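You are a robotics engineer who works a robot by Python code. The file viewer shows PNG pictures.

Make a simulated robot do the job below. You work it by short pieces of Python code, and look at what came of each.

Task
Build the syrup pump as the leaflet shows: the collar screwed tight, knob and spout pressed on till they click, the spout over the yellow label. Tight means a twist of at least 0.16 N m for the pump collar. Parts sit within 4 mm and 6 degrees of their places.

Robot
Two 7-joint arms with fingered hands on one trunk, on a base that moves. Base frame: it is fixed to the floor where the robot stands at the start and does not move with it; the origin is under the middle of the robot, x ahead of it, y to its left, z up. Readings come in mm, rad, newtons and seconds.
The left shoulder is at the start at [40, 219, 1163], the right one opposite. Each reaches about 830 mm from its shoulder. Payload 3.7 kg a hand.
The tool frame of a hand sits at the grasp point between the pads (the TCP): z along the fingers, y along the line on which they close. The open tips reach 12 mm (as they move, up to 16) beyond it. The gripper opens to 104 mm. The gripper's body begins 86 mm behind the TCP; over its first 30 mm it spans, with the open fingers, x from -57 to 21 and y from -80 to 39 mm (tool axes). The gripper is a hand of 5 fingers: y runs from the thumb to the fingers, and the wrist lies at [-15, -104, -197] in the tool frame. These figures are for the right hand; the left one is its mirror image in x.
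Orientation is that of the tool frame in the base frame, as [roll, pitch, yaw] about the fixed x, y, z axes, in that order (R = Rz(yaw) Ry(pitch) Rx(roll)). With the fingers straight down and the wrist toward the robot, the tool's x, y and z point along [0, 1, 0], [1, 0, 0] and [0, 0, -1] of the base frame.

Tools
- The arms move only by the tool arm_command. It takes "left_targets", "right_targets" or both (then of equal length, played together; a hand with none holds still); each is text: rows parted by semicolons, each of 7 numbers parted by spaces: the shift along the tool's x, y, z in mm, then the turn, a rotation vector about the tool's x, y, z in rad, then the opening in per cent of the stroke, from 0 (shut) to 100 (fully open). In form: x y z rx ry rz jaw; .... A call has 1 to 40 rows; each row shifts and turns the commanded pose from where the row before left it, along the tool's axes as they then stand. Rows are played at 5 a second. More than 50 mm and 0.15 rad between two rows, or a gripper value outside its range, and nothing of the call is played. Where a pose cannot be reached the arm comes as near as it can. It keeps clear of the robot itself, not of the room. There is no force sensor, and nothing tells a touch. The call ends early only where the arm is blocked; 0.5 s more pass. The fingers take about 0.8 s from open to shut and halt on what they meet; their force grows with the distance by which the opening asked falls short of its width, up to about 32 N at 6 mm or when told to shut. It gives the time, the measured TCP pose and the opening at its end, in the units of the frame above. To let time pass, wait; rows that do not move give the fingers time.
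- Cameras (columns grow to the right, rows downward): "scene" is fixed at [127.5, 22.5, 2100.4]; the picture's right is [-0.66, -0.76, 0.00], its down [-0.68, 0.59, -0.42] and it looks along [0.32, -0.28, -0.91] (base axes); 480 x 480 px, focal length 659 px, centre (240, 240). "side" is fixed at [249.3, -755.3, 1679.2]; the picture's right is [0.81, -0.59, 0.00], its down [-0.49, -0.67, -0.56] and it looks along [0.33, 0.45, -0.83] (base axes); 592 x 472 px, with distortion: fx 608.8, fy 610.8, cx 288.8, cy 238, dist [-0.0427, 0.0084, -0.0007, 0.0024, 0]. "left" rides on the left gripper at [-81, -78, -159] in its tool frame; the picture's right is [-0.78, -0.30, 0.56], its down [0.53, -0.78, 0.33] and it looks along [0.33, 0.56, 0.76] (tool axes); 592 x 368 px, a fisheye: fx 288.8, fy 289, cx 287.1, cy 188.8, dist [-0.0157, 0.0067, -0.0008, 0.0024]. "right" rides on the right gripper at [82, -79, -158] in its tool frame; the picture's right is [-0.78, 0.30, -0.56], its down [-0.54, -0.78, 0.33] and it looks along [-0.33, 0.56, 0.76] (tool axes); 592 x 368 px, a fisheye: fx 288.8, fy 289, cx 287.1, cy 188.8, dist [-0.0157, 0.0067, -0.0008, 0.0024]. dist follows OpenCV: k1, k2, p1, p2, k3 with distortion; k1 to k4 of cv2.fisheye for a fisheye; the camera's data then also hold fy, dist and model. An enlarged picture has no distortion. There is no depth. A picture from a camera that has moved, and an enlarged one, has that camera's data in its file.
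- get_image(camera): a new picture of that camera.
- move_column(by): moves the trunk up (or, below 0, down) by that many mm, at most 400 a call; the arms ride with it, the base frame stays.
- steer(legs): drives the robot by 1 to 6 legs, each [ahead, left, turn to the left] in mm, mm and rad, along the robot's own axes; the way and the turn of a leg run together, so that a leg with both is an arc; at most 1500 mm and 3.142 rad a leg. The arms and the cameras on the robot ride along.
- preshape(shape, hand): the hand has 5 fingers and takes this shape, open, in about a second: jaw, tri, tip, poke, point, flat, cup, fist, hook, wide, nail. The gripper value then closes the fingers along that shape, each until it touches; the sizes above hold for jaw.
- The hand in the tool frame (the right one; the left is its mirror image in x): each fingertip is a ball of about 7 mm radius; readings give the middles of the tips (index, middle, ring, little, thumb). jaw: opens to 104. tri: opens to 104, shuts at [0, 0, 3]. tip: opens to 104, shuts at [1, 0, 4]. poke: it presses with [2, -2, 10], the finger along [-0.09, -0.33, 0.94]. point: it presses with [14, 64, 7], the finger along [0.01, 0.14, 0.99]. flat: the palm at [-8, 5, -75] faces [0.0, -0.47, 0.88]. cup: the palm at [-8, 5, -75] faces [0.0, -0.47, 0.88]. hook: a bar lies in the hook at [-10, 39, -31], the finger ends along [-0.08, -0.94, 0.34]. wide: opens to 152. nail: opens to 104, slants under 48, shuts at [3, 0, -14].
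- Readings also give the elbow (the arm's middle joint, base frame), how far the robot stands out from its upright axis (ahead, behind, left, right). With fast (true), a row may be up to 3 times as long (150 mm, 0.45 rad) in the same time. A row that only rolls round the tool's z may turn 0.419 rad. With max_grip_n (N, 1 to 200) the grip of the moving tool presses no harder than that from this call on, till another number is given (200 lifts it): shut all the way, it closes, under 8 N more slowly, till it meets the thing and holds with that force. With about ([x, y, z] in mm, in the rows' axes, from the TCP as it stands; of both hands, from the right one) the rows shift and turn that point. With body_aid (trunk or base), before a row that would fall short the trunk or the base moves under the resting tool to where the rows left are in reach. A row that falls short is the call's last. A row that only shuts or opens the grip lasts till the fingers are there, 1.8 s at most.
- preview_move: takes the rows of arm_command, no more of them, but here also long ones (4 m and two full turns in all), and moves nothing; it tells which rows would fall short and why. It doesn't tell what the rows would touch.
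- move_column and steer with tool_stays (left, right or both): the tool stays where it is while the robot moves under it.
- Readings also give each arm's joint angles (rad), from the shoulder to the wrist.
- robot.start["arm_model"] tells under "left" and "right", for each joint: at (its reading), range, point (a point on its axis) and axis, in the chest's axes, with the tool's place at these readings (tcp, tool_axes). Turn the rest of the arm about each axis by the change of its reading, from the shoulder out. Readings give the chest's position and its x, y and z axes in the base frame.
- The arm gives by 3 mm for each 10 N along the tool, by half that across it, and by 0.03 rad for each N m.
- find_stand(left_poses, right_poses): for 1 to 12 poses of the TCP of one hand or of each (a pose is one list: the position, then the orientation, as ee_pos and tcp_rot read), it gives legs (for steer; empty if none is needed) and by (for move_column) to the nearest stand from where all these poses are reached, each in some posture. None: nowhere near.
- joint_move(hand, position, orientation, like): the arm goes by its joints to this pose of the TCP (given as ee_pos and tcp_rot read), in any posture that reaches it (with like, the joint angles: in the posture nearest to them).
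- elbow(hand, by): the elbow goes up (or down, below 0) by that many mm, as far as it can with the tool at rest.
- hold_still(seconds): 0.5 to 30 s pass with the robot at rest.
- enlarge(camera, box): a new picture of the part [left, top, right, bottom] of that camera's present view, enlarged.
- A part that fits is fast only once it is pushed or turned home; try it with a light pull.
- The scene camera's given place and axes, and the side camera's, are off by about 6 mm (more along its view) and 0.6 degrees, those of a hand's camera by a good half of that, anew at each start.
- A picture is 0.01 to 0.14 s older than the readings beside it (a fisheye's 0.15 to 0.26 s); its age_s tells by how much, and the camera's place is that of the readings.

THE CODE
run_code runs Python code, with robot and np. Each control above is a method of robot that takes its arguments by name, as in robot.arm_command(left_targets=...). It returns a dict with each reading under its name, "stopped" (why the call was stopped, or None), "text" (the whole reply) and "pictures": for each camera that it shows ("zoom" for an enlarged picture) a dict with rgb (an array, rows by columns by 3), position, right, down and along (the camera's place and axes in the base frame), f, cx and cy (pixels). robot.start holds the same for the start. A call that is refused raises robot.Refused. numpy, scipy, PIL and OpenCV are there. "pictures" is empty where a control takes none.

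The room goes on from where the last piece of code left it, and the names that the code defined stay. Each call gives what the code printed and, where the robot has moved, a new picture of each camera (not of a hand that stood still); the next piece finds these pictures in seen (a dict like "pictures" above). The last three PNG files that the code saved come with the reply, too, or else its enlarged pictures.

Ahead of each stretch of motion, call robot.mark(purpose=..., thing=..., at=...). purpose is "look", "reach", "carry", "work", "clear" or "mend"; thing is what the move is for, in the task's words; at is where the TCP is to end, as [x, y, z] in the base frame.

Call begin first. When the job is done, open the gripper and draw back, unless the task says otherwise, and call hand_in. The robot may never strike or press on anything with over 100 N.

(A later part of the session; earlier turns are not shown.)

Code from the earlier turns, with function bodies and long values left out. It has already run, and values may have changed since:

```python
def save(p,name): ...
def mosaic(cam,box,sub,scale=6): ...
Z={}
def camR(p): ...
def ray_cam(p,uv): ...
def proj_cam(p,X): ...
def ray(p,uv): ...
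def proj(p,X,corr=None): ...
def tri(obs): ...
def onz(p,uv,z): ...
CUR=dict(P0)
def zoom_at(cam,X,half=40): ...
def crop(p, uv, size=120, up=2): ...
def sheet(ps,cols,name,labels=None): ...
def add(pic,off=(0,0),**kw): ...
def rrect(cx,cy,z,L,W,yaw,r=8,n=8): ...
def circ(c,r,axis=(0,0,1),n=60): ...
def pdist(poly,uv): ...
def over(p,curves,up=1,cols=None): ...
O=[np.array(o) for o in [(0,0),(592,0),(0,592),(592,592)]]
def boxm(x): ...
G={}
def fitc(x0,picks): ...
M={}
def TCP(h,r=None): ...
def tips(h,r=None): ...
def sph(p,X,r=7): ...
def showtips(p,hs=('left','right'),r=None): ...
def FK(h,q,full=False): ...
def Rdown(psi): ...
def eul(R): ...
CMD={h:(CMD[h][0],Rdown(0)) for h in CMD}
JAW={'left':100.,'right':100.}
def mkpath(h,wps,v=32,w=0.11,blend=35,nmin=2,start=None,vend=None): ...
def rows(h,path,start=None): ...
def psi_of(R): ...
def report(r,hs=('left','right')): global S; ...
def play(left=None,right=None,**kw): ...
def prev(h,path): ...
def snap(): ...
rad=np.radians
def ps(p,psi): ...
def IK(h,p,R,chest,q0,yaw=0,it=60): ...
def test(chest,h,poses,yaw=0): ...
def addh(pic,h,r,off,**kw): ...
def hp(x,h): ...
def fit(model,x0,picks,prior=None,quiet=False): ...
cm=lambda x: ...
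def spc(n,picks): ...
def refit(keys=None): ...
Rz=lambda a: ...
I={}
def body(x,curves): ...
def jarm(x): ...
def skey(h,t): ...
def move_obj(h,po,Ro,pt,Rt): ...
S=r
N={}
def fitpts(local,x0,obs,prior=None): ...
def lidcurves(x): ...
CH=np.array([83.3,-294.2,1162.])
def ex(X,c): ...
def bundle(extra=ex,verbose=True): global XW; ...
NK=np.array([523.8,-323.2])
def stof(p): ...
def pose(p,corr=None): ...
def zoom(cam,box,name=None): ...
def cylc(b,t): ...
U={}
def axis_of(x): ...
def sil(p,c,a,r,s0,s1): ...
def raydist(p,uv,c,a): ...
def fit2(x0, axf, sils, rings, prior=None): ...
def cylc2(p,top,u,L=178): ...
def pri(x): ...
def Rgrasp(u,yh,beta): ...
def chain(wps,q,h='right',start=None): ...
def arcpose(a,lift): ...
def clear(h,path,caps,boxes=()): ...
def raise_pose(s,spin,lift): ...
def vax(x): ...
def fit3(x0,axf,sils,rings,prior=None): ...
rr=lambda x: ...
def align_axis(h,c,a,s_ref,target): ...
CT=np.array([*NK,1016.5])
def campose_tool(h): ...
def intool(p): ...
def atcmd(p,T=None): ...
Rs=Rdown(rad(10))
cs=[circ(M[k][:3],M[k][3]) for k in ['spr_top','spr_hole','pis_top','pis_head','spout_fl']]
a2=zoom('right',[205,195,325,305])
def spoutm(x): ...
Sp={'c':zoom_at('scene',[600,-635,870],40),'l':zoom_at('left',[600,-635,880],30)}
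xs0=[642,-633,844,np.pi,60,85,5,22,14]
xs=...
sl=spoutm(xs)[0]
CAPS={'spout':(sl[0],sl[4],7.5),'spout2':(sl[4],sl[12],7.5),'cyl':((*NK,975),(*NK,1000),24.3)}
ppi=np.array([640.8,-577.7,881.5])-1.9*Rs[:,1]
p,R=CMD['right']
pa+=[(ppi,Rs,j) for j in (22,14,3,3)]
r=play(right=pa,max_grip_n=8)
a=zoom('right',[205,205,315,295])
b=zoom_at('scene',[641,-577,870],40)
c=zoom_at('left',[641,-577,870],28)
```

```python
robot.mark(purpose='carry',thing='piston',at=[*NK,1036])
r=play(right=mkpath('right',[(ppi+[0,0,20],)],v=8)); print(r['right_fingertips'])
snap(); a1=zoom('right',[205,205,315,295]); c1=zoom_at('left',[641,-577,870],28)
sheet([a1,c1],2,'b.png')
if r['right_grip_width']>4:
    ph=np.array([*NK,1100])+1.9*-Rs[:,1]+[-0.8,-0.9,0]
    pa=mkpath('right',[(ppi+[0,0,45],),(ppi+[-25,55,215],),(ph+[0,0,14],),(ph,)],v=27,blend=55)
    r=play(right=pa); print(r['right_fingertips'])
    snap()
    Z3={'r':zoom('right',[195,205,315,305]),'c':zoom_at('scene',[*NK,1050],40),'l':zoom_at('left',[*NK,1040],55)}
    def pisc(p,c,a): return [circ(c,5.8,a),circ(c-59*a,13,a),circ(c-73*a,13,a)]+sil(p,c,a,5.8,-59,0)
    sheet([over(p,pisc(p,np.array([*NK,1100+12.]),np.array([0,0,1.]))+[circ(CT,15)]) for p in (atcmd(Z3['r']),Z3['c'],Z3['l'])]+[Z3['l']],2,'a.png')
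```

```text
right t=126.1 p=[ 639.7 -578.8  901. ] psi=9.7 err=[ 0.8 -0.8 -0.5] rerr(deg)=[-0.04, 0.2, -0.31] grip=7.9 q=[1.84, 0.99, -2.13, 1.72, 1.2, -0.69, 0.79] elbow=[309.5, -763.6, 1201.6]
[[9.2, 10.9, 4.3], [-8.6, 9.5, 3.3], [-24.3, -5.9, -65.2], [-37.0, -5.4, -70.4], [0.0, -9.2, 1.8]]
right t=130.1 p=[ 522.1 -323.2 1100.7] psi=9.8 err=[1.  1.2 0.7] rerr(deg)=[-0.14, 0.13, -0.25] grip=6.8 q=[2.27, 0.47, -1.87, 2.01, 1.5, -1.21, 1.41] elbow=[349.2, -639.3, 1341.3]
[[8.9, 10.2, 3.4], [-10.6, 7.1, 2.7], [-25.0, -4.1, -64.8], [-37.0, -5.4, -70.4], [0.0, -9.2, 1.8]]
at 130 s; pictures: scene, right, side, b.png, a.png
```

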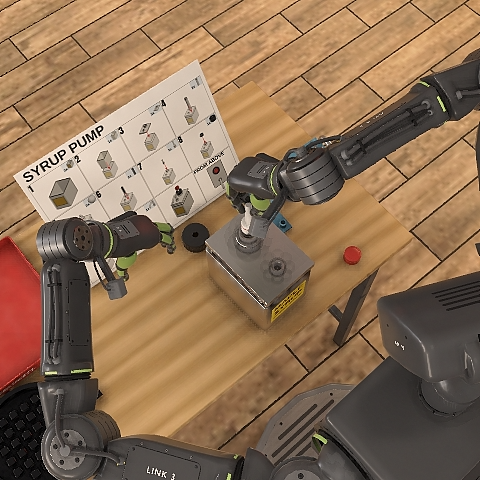

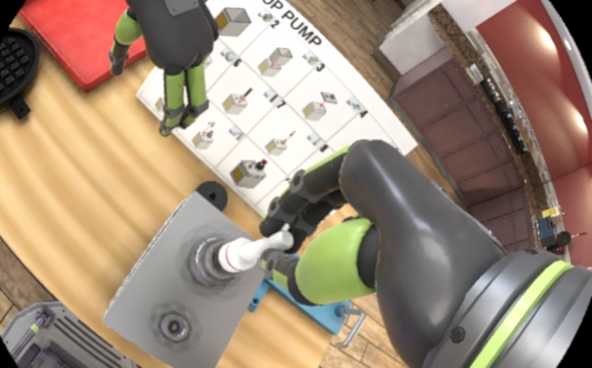

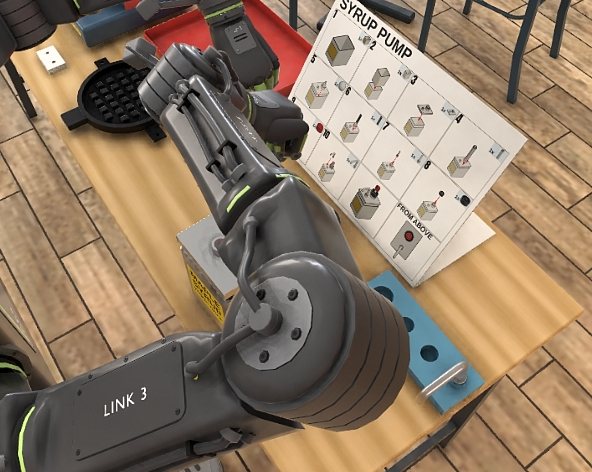

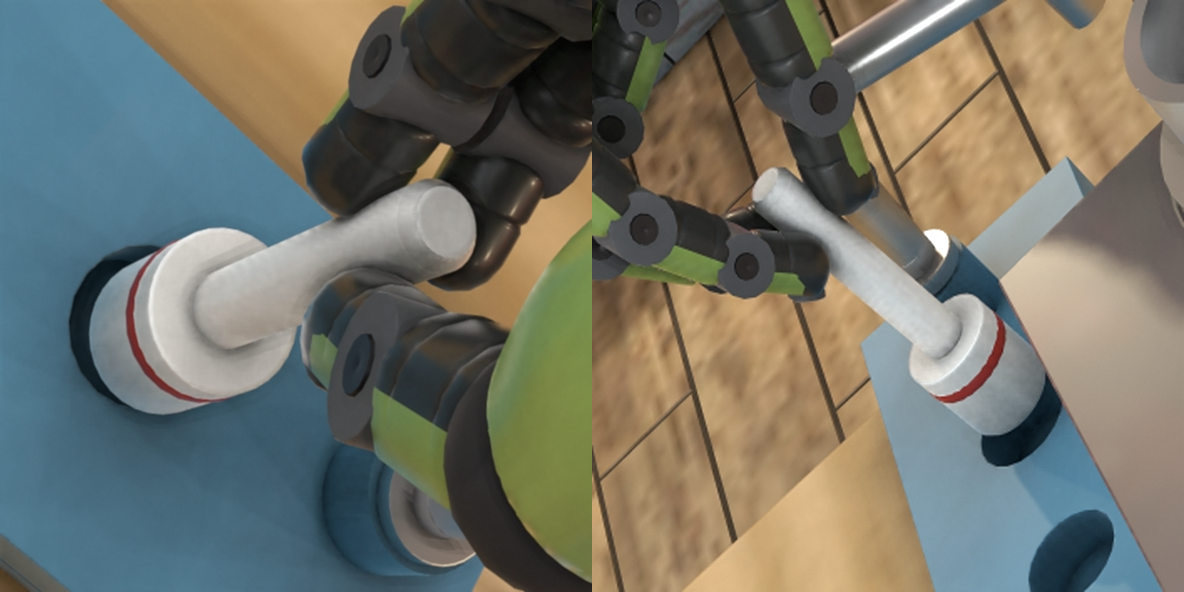

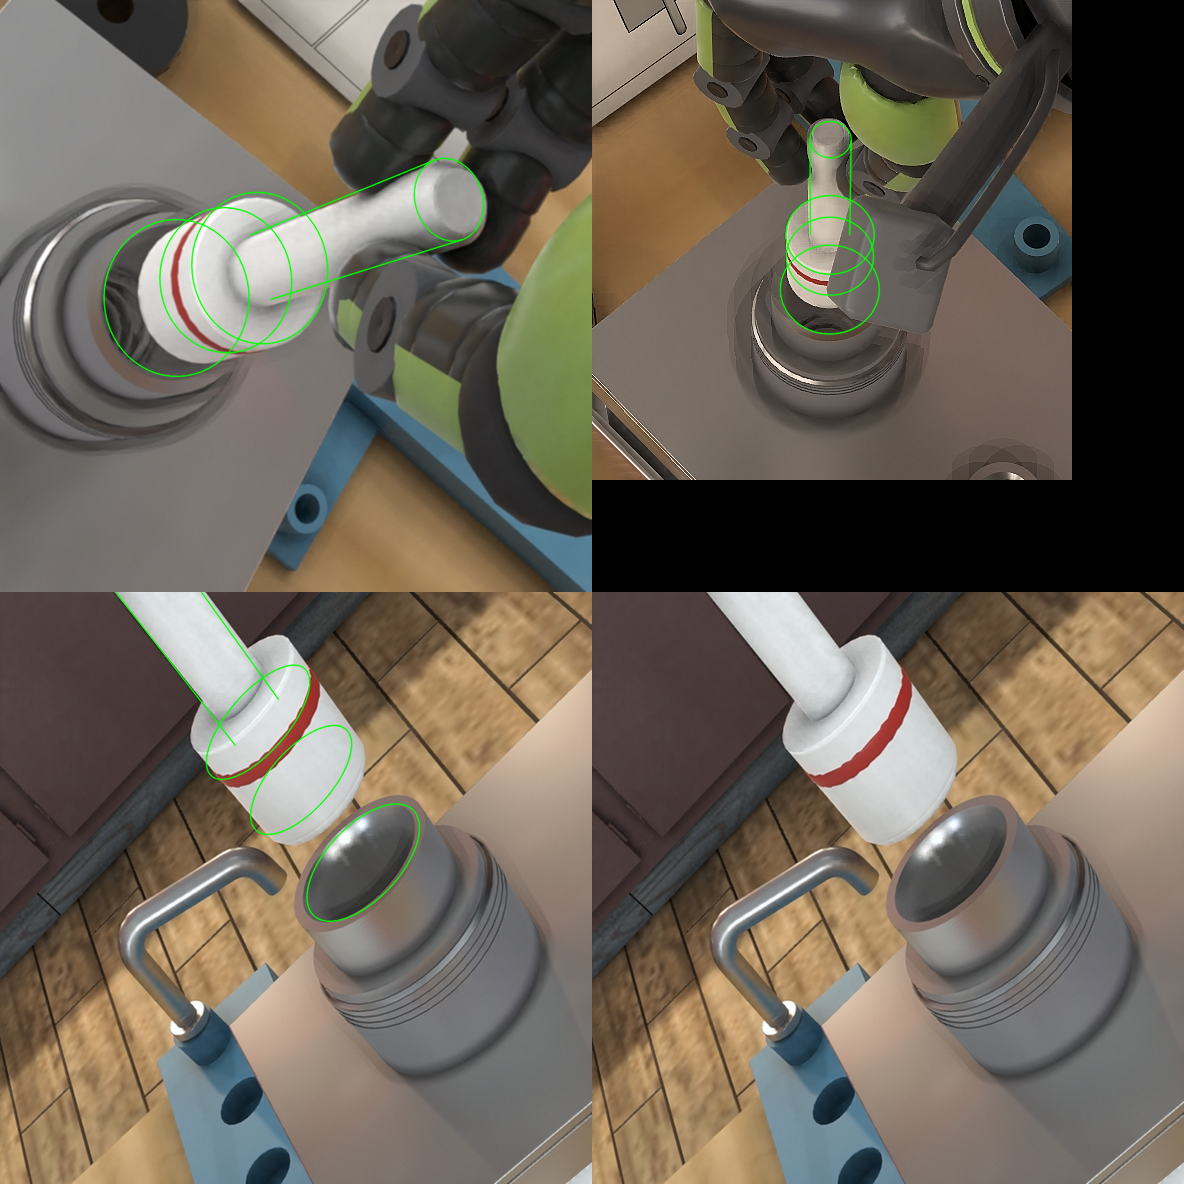

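```python
zr=atcmd(Z3['r'],(CMD['right'][0]+[0.9,0.9,0.3],CMD['right'][1]))
xp=fit3([*NK,1112,0,0,59,84],vax,[(Z3['l'],5.8,[(708,592),(800,705),(793,592),(848,665)],O[3]),(Z3['l'],13,[(788,753),(855,825),(895,650),(954,745)],O[3]),
(zr,5.8,[(260,230),(400,178),(285,303),(450,242)],O[0]),(zr,13,[(170,233),(240,200),(190,360),(270,347)],O[0]),(Z3['c'],5.8,[(808,150),(806,230),(849,150)],O[1]),(Z3['c'],13,[(785,255),(786,278)],O[1])],
[(zr,0,4.6,[(430,203),(457,171),(483,205),(458,236)],O[0]),(Z3['c'],0,4.6,[(813,137),(845,137),(829,123),(829,152)],O[1]),
(Z3['l'],lambda x:-x[5],12.6,[(783,738),(868,635),(885,660),(838,728)],O[3]),(zr,lambda x:-x[5],12.6,[(194,275),(258,196),(255,345)],O[0]),(Z3['l'],lambda x:-x[6],12,[(880,845),(930,815),(956,770)],O[3])])
c_,a_=vax(xp); print(c_-xp[6]*a_)
def pisc(p,c,a): return [circ(c,5.8,a),circ(c-xp[5]*a,13,a),circ(c-xp[6]*a,12,a)]+sil(p,c,a,5.8,-xp[5],0)+sil(p,c,a,13,-xp[6],-xp[5])
sheet([over(p,pisc(p,c_,a_)+[circ(CT,15)]) for p in (zr,Z3['c'],Z3['l'])],2,'a.png')
```

```text
fit [523.798, -322.512, 1114.352, 0.013, -0.008, 55.037, 84.673] [  1.4   0.1  -2.5  -1.7   0.7  -4.    3.4  -1.5   4.2   0.8   2.2  -4.7  -2.6  -1.8  -8.8  -2.1   0.2   3.2  -0.3   0.   -0.5  -1.4  -0.9  -0.    0.2  -0.6
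  -0.1  -0.2   0.6   0.4   1.4   2.2  -0.8   9.3  -1.3   3.1  -0.3 -24.6  -4.9]
[ 522.7 -321.8 1029.7]
at 130 s; pictures: a.png
```

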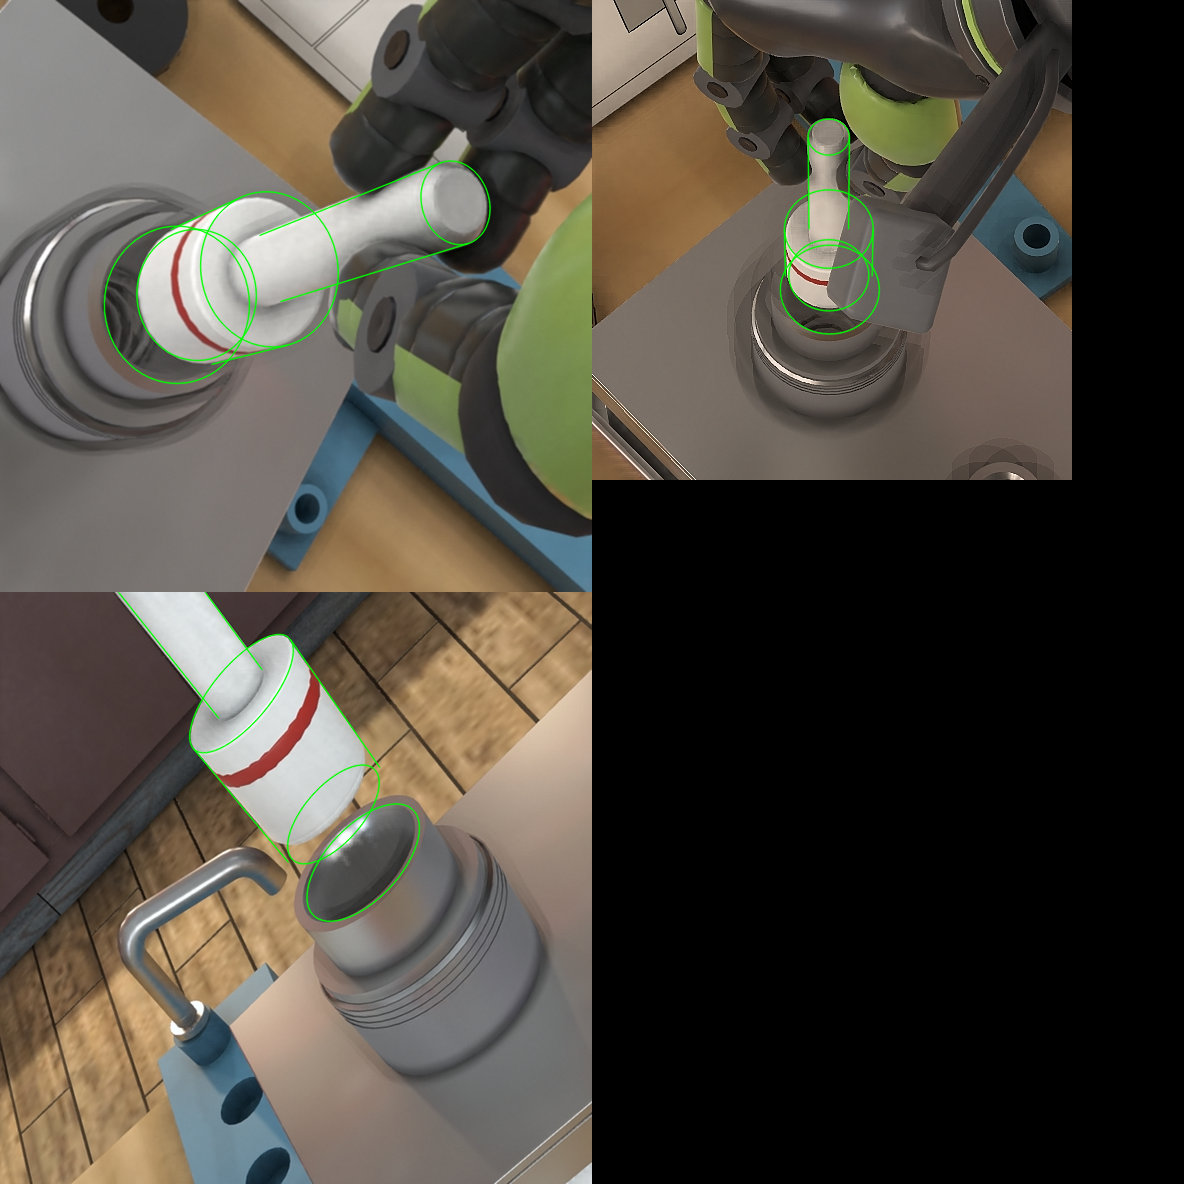

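```python
pt,Rt=align_axis('right',c_,a_,-81,[*NK,1033.4])
pa=mkpath('right',[(pt+[0,0,-8],Rt),(pt+[0,0,-30],Rt)],v=7,blend=3)[:-1]
pa+=mkpath('right',[(pt+[0,0,-57],Rt)],v=9,start=(pa[-1][0],Rt))
r=play(right=pa); print(r['right_fingertips'])
snap()
a1=zoom('right',[195,205,315,305]); c1=zoom_at('left',[*NK,1030],55)
sheet([a1,c1],2,'a.png')
```

```text
right t=132.6 p=[ 520.8 -324.9 1043.6] psi=9.8 err=[-0.5  0.3  0.6] rerr(deg)=[-0.06, 0.15, -0.19] grip=6.7 q=[2.18, 0.45, -1.95, 2.09, 1.32, -1.15, 1.55] elbow=[368.9, -632.0, 1329.3]
[[8.9, 10.2, 3.4], [-9.0, 7.3, 1.9], [-25.0, -4.1, -64.8], [-37.0, -5.4, -70.4], [0.0, -9.2, 1.8]]
at 133 s; pictures: scene, right, side, a.png
```

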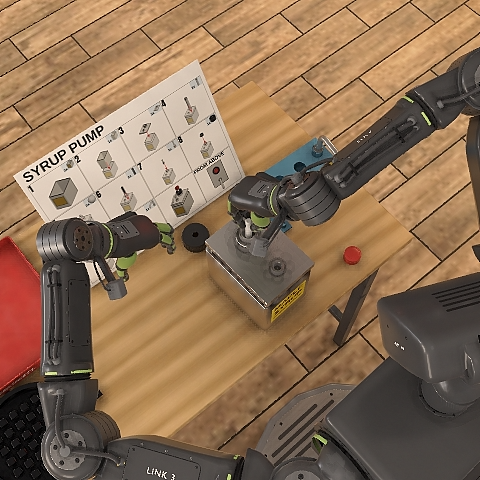

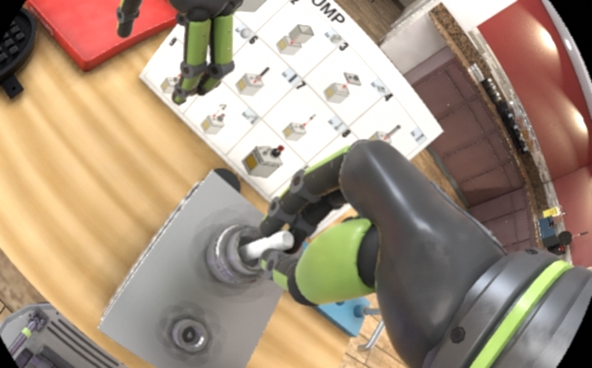

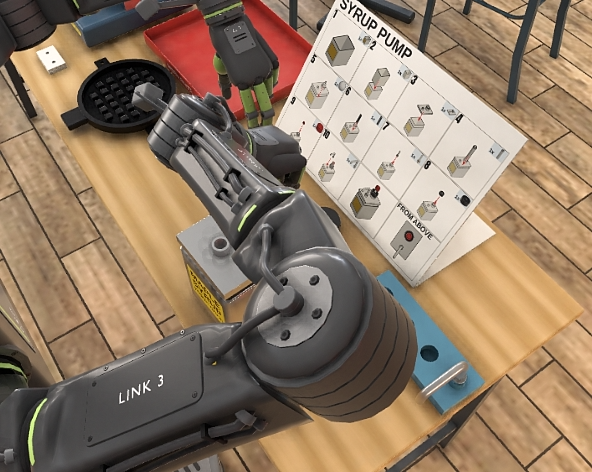

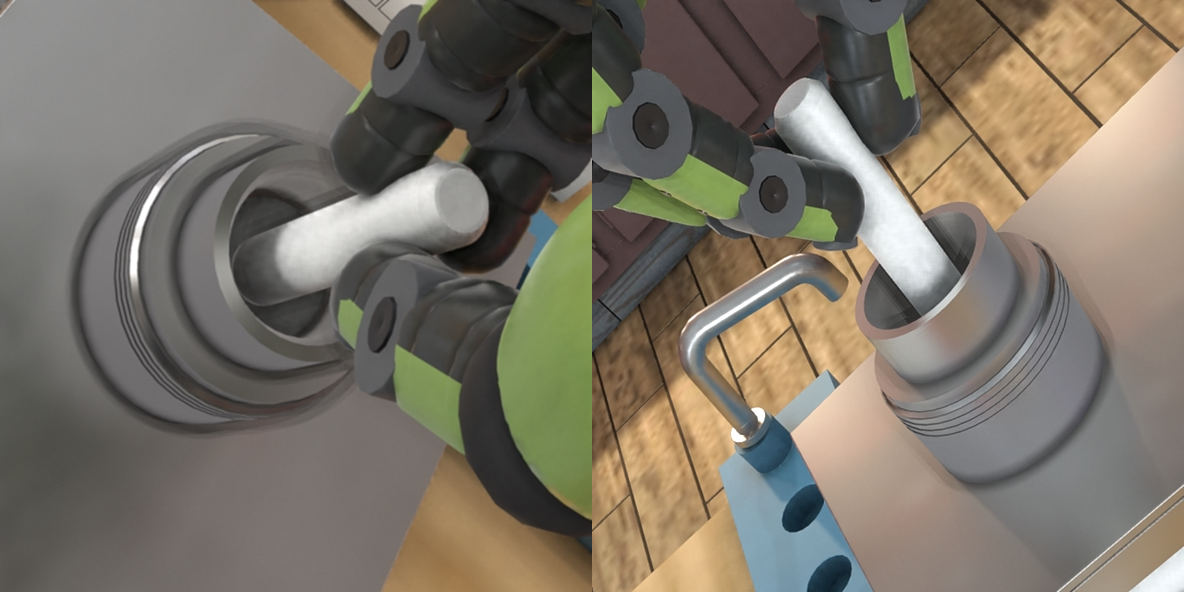

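```python
CAPS={'spout':(sl[0],sl[4],7.5),'spout2':(sl[4],sl[12],7.5),'cyl':((*NK,975),(*NK,1000),24.3),'rod':((*NK,1000),(*NK,1055),6)}
p,R=CMD['right']; Rk=Rdown(rad(50)); pk=np.array([425,-530,1000.])
par=[(p,R,12),(p,R,24),(p,R,34)]; JAW['right']=34
par+=mkpath('right',[(p+[0,-4,42],R,44),((480,-440,1075),Rdown(rad(30)),52),(pk,Rk,58)],v=30,blend=30)
print(clear('right',par[6:],CAPS)); print(prev('right',par))
print('neck px',proj(atcmd(CUR['right'],(pk,Rk)),np.array([*NK,1020.])))
pco=np.array([659.6,-291.5,822.5]); Rco=Rdown(rad(-97))
pal=mkpath('left',[((655,-215,990),Rco,80),(pco+[0,0,110],Rco,80),(pco+[0,0,42],Rco,80)],v=22,blend=40)
print(clear('left',pal+[(pco,Rco,0)],CAPS)); print(prev('left',pal+[(pco,Rco,80)]))
q=np.array(S['left_joint angles'])
for P,a_ in [(pco,-97),((*NK,1100),-60),((*NK,1100),0),((*NK,1100),40),((*NK,1010),40),((*NK,1010),-20),((*NK,1010),-80),((*NK,1010),-140)]:
    q,e,el=IK('left',P,Rdown(rad(a_)),CH,q,it=15); print(a_,q.round(2).tolist(),round(e,1),el)
```

```text
{'spout': (np.float64(228.7), 8, 17), 'spout2': (np.float64(183.6), 8, 1), 'cyl': (np.float64(52.4), 0, 0), 'rod': (np.float64(28.7), 0, 0), 'pump': (np.float64(86.0), 4, 0), 'leaf': (np.float64(279.2), 0, 4)}
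every row is in reach
right fingertips at the last pose, as now bent (base frame): [[425.0, -517.0, 996.0], [437.0, -531.0, 998.0], [442.0, -549.0, 1065.0], [450.0, -559.0, 1070.0], [419.0, -537.0, 998.0]]
neck px [309.2  30.5]
{'spout': (np.float64(274.5), 13, 7), 'spout2': (np.float64(274.9), 12, 7), 'cyl': (np.float64(84.8), 9, 10), 'rod': (np.float64(103.2), 8, 10), 'pump': (np.float64(41.9), 13, 21), 'leaf': (np.float64(30.1), 13, 17)}
every row is in reach
left fingertips at the last pose, as now bent (base frame): [[645.0, -335.0, 819.0], [662.0, -337.0, 819.0], [685.0, -287.0, 878.0], [697.0, -287.0, 885.0], [666.0, -243.0, 820.0]]
-97 [1.23, 0.07, -1.25, 0.6, 1.77, -1.26, -1.34] 0.0 [ 423.5  -68.3 1062.4]
-60 [1.67, 0.43, -1.25, 1.78, 1.53, -1.3, 0.34] 0.0 [ 416.1   42.2 1197.6]
0 [1.94, 0.24, -1.51, 1.84, 1.31, -1.63, 1.58] 0.0 [ 412.9  -15.5 1276.2]
40 [2.18, -0.0, -1.8, 1.58, 1.66, -1.74, 2.15] 0.0 [ 383.6  -93.1 1341.1]
40 [2.07, -0.05, -1.94, 1.67, 1.57, -1.6, 2.31] 0.0 [ 401.8 -105.4 1308.8]
-20 [1.99, 0.32, -1.86, 1.97, 1.22, -1.12, 1.44] 0.0 [ 404.4    9.  1282.7]
-80 [1.79, 0.47, -1.71, 1.73, 1.88, -0.87, -0.2] 0.0 [ 407.5   52.6 1223.5]
-140 [1.6, 0.18, -1.46, 1.17, 2.19, -1.6, -1.4] 0.0 [ 437.3  -35.5 1172.4]
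at 133 s; pictures: scene, side
```

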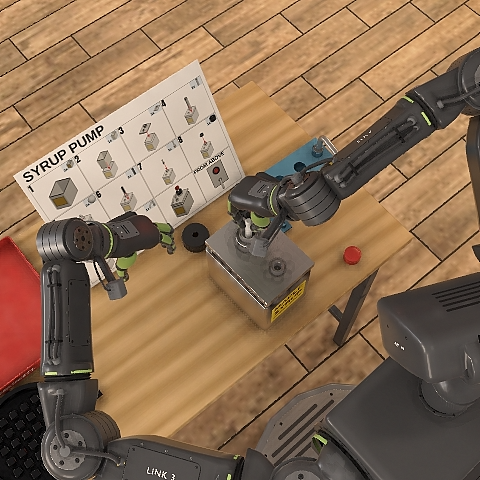

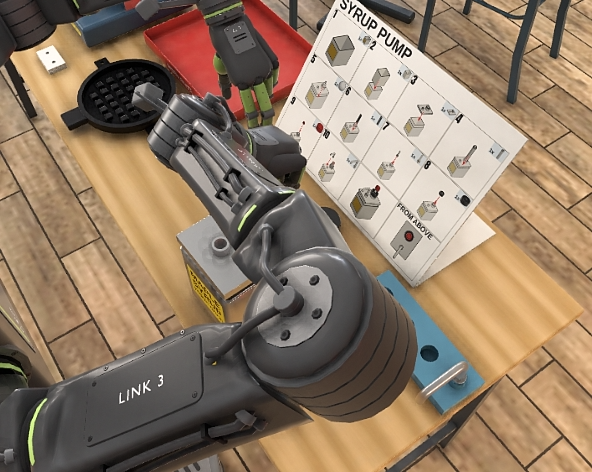

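```python
robot.mark(purpose='clear',thing='piston',at=pk.tolist())
r=play(right=par[:7])
robot.mark(purpose='reach',thing='collar',at=pco.tolist())
r=play(left=pal,right=par[7:]); LPARK=None
snap(); S13=S
AA={'l':zoom_at('left',pco+[0,0,10],65),'s':zoom_at('side',[*NK,1020],49),'c':zoom_at('scene',[*NK,1020],40),'r':zoom_at('right',[*NK,1020],35)}
cc=[circ(M[k][:3],M[k][3]) for k in ['col_top','col_hole']]+[circ(CT,15),circ(CT,17.7),circ((*NK,1056),4.6),circ(M['boss2'][:3],8.9)]
sheet([over(p,cc) for p in (atcmd(AA['l']),AA['s'],AA['c'],atcmd(AA['r']))],2,'a.png')
```

```text
right t=135.6 p=[ 503.7 -378.  1079.2] psi=18.3 err=[ 0.  -1.4 -1.5] rerr(deg)=[-0.0, 0.27, -0.2] grip=48.3 q=[2.26, 0.71, -1.92, 2.19, 1.44, -1.11, 1.23] elbow=[324.8, -702.9, 1319.7]
left t=139.2 p=[ 661.3 -290.2  864.5] psi=-97.0 err=[1.7 1.3 0. ] rerr(deg)=[0.05, 0.11, 0.01] grip=84.0 q=[1.27, 0.12, -1.2, 0.72, 1.73, -1.31, -1.24] elbow=[426.8, -53.1, 1079.9]
right t=139.2 p=[ 425.6 -531.9 1000.6] psi=50.1 err=[ 0.6 -1.9  0.6] rerr(deg)=[0.27, -0.0, 0.15] grip=58.8 q=[2.13, 1.51, -2.01, 2.36, 1.7, -0.99, -0.02] elbow=[159.7, -827.0, 1178.4]
at 139 s; pictures: scene, right, left, side, a.png
```

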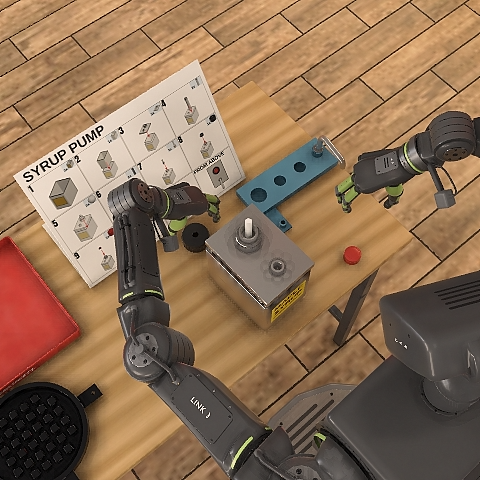

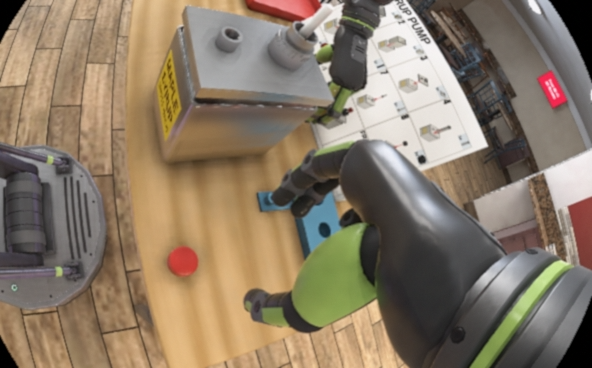

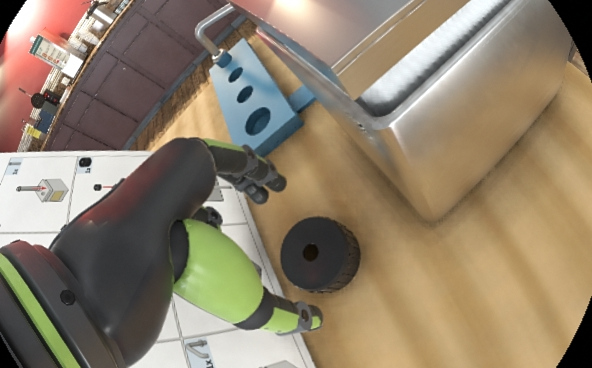

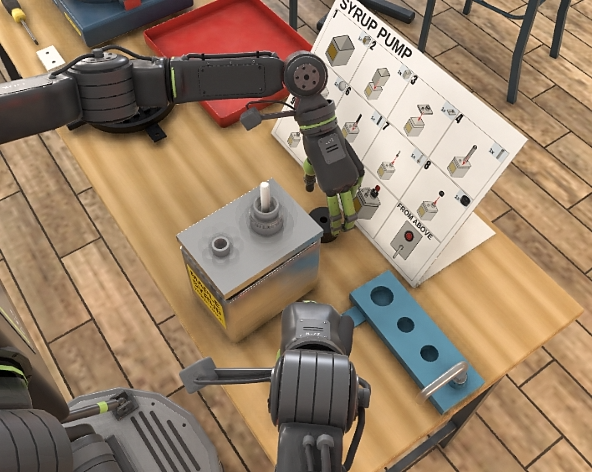

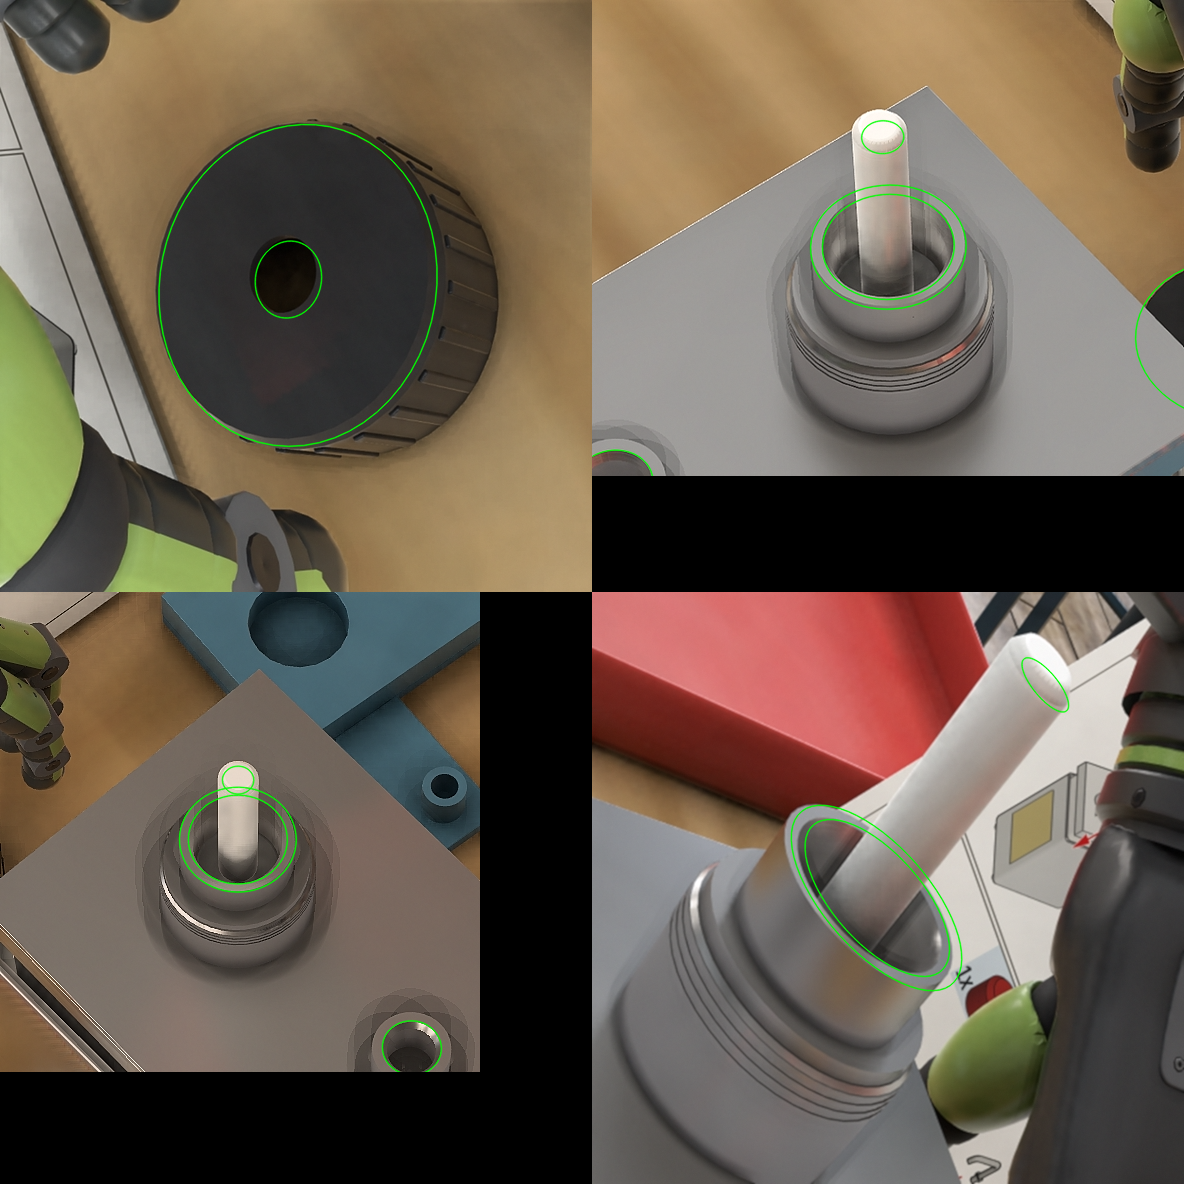

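```python
xco=fit(cm,[659.6,-291.5,833.5,6.8],[(atcmd(AA['l']),0,[(249,275),(318,273),(285,235),(283,313)],O[0])],lambda x:[(x[2]-833)/.3])
xrod,e=tri([(AA['s'],(880-592,130)),(AA['c'],(238,777-592))]); print(xrod,e)
pco=np.array([xco[0],xco[1],822.]) -0.4*Rco[:,1]
pa=mkpath('left',[(pco,Rco,76)],v=14)
pa+=[(pco,Rco,j) for j in (68,60,50,48)]
r=play(left=pa,max_grip_n=14); print(r['left_fingertips'])
snap()
a=zoom('left',[215,165,375,325]); b=zoom_at('scene',pco,40)
sheet([over(p,cc[:2]) for p in (atcmd(a),b)],2,'a.png')
```

```text
fit [660.242, -293.126, 833.0, 7.071] res [ 0.5  0.5 -0.4 -0.4  0. ]
[ 523.5 -322.9 1058.6] [0.1, 0.1]
left t=142.5 p=[ 662.1 -292.   822.9] psi=-97.0 err=[1.8 0.7 0.9] rerr(deg)=[0.05, 0.11, 0.01] grip=51.2 q=[1.22, 0.07, -1.19, 0.6, 1.72, -1.27, -1.34] elbow=[420.0, -69.0, 1061.1]
[[-9.4, 35.7, 4.6], [9.5, 34.7, 4.5], [25.3, -7.5, -61.7], [36.0, -8.7, -66.5], [0.1, -32.0, 2.4]]
at 143 s; pictures: scene, left, side, a.png
```

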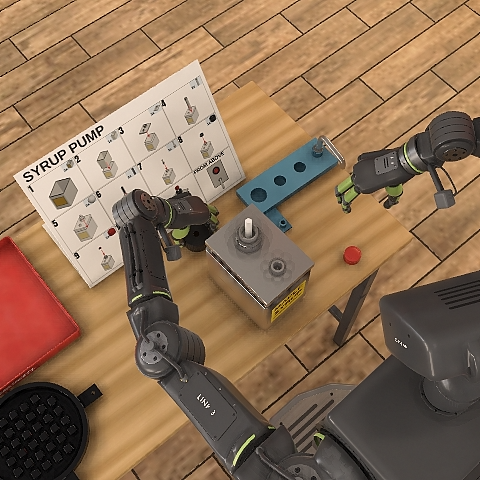

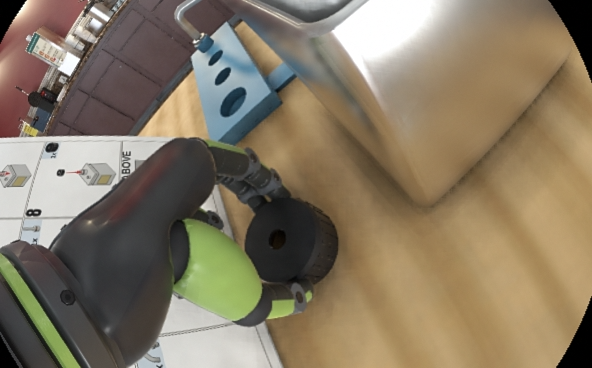

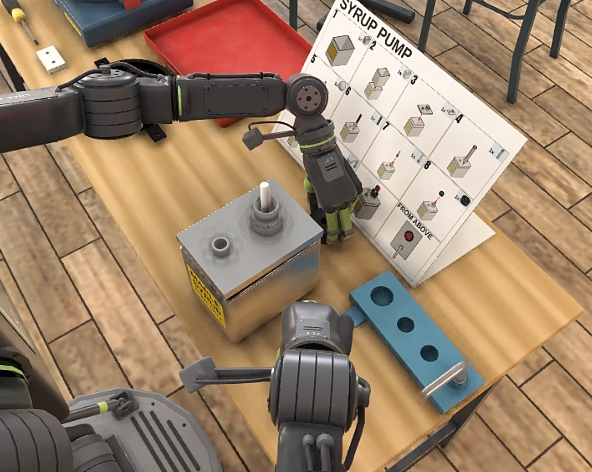

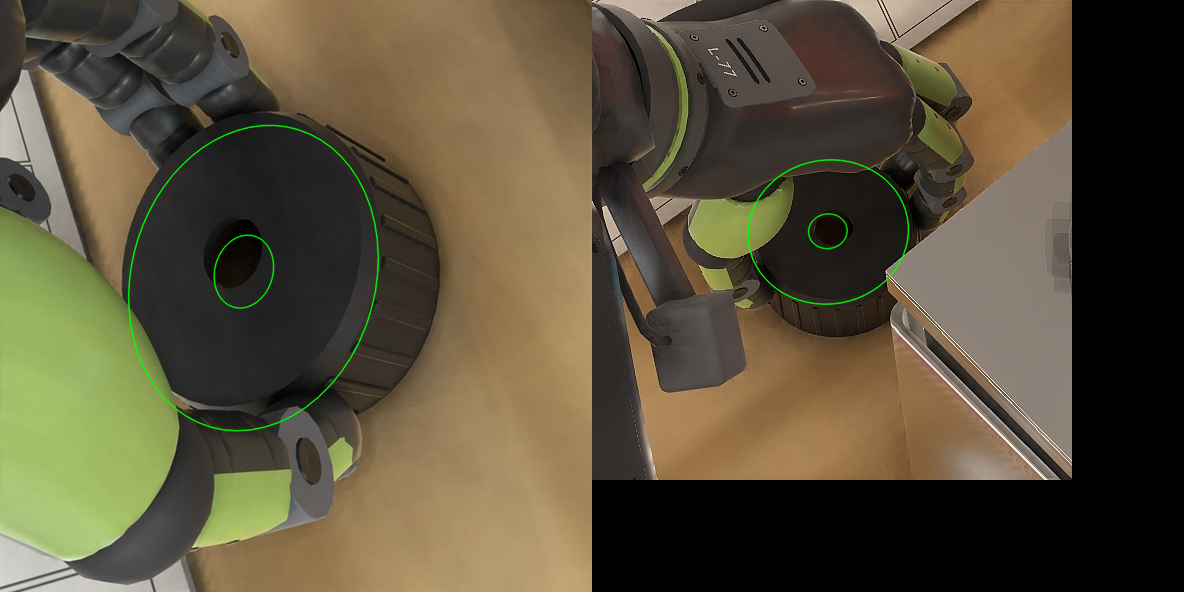

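```python
robot.mark(purpose='carry',thing='collar',at=[*NK,1015])
r=play(left=mkpath('left',[(pco+[0,0,14],)],v=7)); print(r['left_fingertips'])
snap(); a1=zoom('left',[215,165,375,325])
R30=Rdown(rad(30)); ph=np.array([*NK,1088.])-2.2*R30[:,1]
pa=mkpath('left',[(pco+[0,0,130],Rco),((635,-297,1100),Rdown(rad(-55))),(ph+[0,0,16],Rdown(rad(24))),(ph,R30)],v=28,w=.125,blend=50)
print(len(pa),clear('left',pa[:-5],CAPS)); print(prev('left',pa))
sheet([a,a1],2,'b.png')
if r['left_grip_width']>49:
    r=play(left=pa); print(r['left_fingertips'])
    snap(); S14=S
    BB={'l':zoom('left',[215,165,375,325]),'s':zoom_at('side',[*NK,1060],49),'c':zoom_at('scene',[*NK,1060],40),'r':zoom('right',[270,0,370,70])}
    def colc(p,c,a): return [circ(c,28.4,a),circ(c,6.9,a),circ(c-28*a,30,a)]
    sheet([over(p,colc(p,np.array([*NK,1099.5]),np.array([0,0,1.]))+[circ(xrod,4.6)]) for p in (atcmd(BB['l']),BB['s'],BB['c'],BB['r'])],2,'a.png')
```

```text
left t=143.7 p=[ 661.  -291.9  837.2] psi=-97.0 err=[0.7 0.8 1.2] rerr(deg)=[0.03, -0.0, 0.01] grip=51.8 q=[1.24, 0.09, -1.24, 0.64, 1.76, -1.27, -1.31] elbow=[423.6, -62.6, 1067.9]
[[-9.4, 35.7, 4.6], [9.5, 34.7, 4.5], [24.9, -5.3, -66.1], [37.3, -5.8, -70.6], [0.4, -33.1, 3.3]]
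24 {'spout': (np.float64(273.4), 0, 7), 'spout2': (np.float64(273.4), 0, 7), 'cyl': (np.float64(66.1), 18, 2), 'rod': (np.float64(29.4), 18, 2), 'pump': (np.float64(49.9), 0, 21), 'leaf': (np.float64(41.1), 0, 17)}
every row is in reach
left fingertips at the last pose, as now bent (base frame): [[557.0, -314.0, 1085.0], [548.0, -298.0, 1085.0], [505.0, -304.0, 1155.0], [498.0, -294.0, 1159.0], [493.0, -340.0, 1086.0]]
left t=149.0 p=[ 521.2 -323.6 1089.1] psi=30.0 err=[-0.7  0.7  1.1] rerr(deg)=[0.08, 0.09, -0.02] grip=52.0 q=[2.09, 0.07, -1.7, 1.69, 1.51, -1.75, 2.06] elbow=[398.7, -70.4, 1317.8]
[[-9.5, 33.7, 3.3], [8.4, 34.0, 3.8], [24.9, -5.3, -66.1], [37.3, -5.8, -70.6], [-0.7, -33.2, 3.3]]
at 149 s; pictures: scene, left, side, b.png, a.png
```

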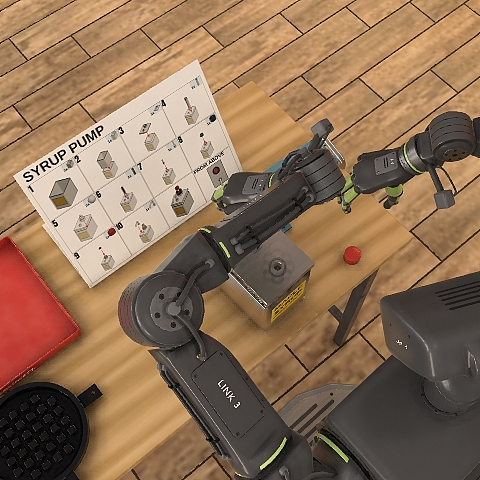

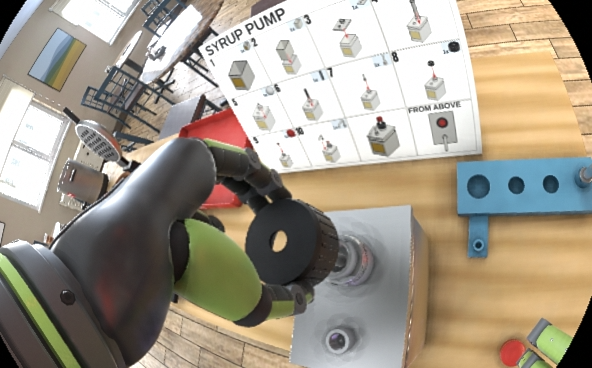

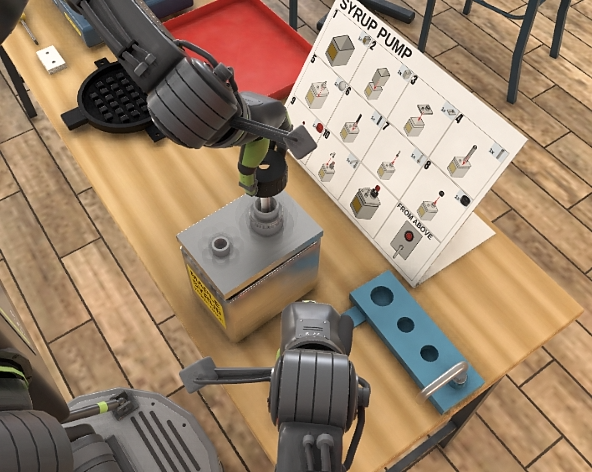

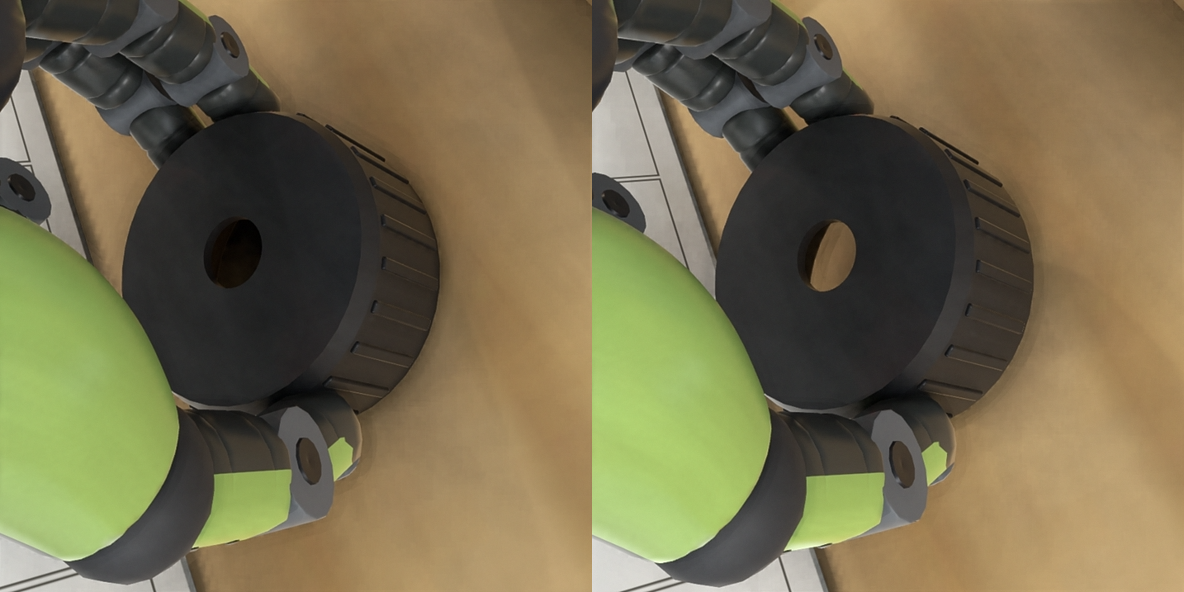

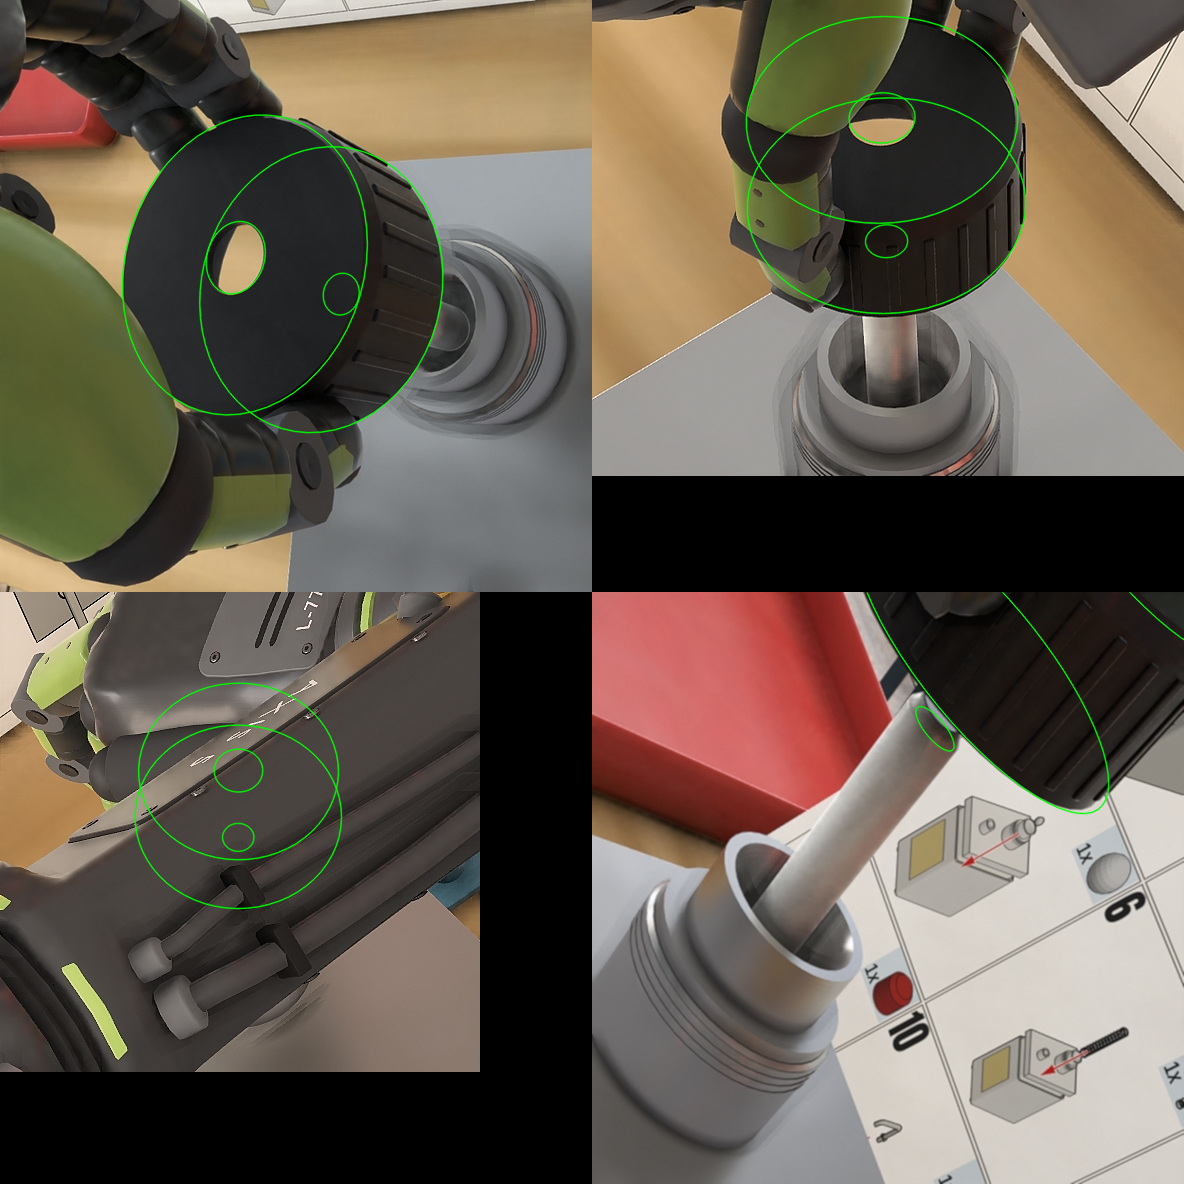

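```python
sheet([over(atcmd(BB['l']),[circ(CT,15),circ(CT,17.7),circ((*NK,1000),23.3)])],1,'b.png')
p,R=CMD['left']
pa=mkpath('left',[(p+[-0.2,0.1,-30],R)],v=12)[:-1]
pa+=mkpath('left',[(p+[-0.2,0.1,-52],R)],v=6,start=(pa[-1][0],R))[:-1]
pa+=mkpath('left',[(p+[0,0,-71],R)],v=8,start=(pa[-1][0],R))
r=play(left=pa); print(r['left_fingertips'])
snap()
def look_collar(name,ztop=None):
    global CC
    CC={'l':zoom('left',[215,165,375,325]),'s':zoom_at('side',[*NK,1020],49),'r':zoom('right',[265,0,355,85]),'c':zoom_at('scene',[*NK,1020],40)}
    if ztop: sheet([over(p,colc(p,np.array([*NK,ztop]),np.array([0,0,1.]))+[circ(xrod,4.6)]) for p in (atcmd(CC['l']),CC['s'],CC['r'],CC['c'])],2,name)
    else: sheet([CC[k] for k in ['l','s','r','c']],2,name)
look_collar('a.png',1028.5)
```

```text
left t=152.0 p=[ 521.8 -325.  1018. ] psi=29.9 err=[-0.1 -0.7  1. ] rerr(deg)=[0.18, 0.14, -0.08] grip=51.9 q=[1.98, 0.04, -1.8, 1.75, 1.41, -1.67, 2.17] elbow=[414.7, -78.9, 1284.3]
[[-9.5, 33.7, 3.3], [8.0, 34.4, 4.3], [24.9, -5.3, -66.1], [37.3, -5.8, -70.6], [-0.7, -33.2, 3.3]]
at 152 s; pictures: scene, left, side, b.png, a.png
```

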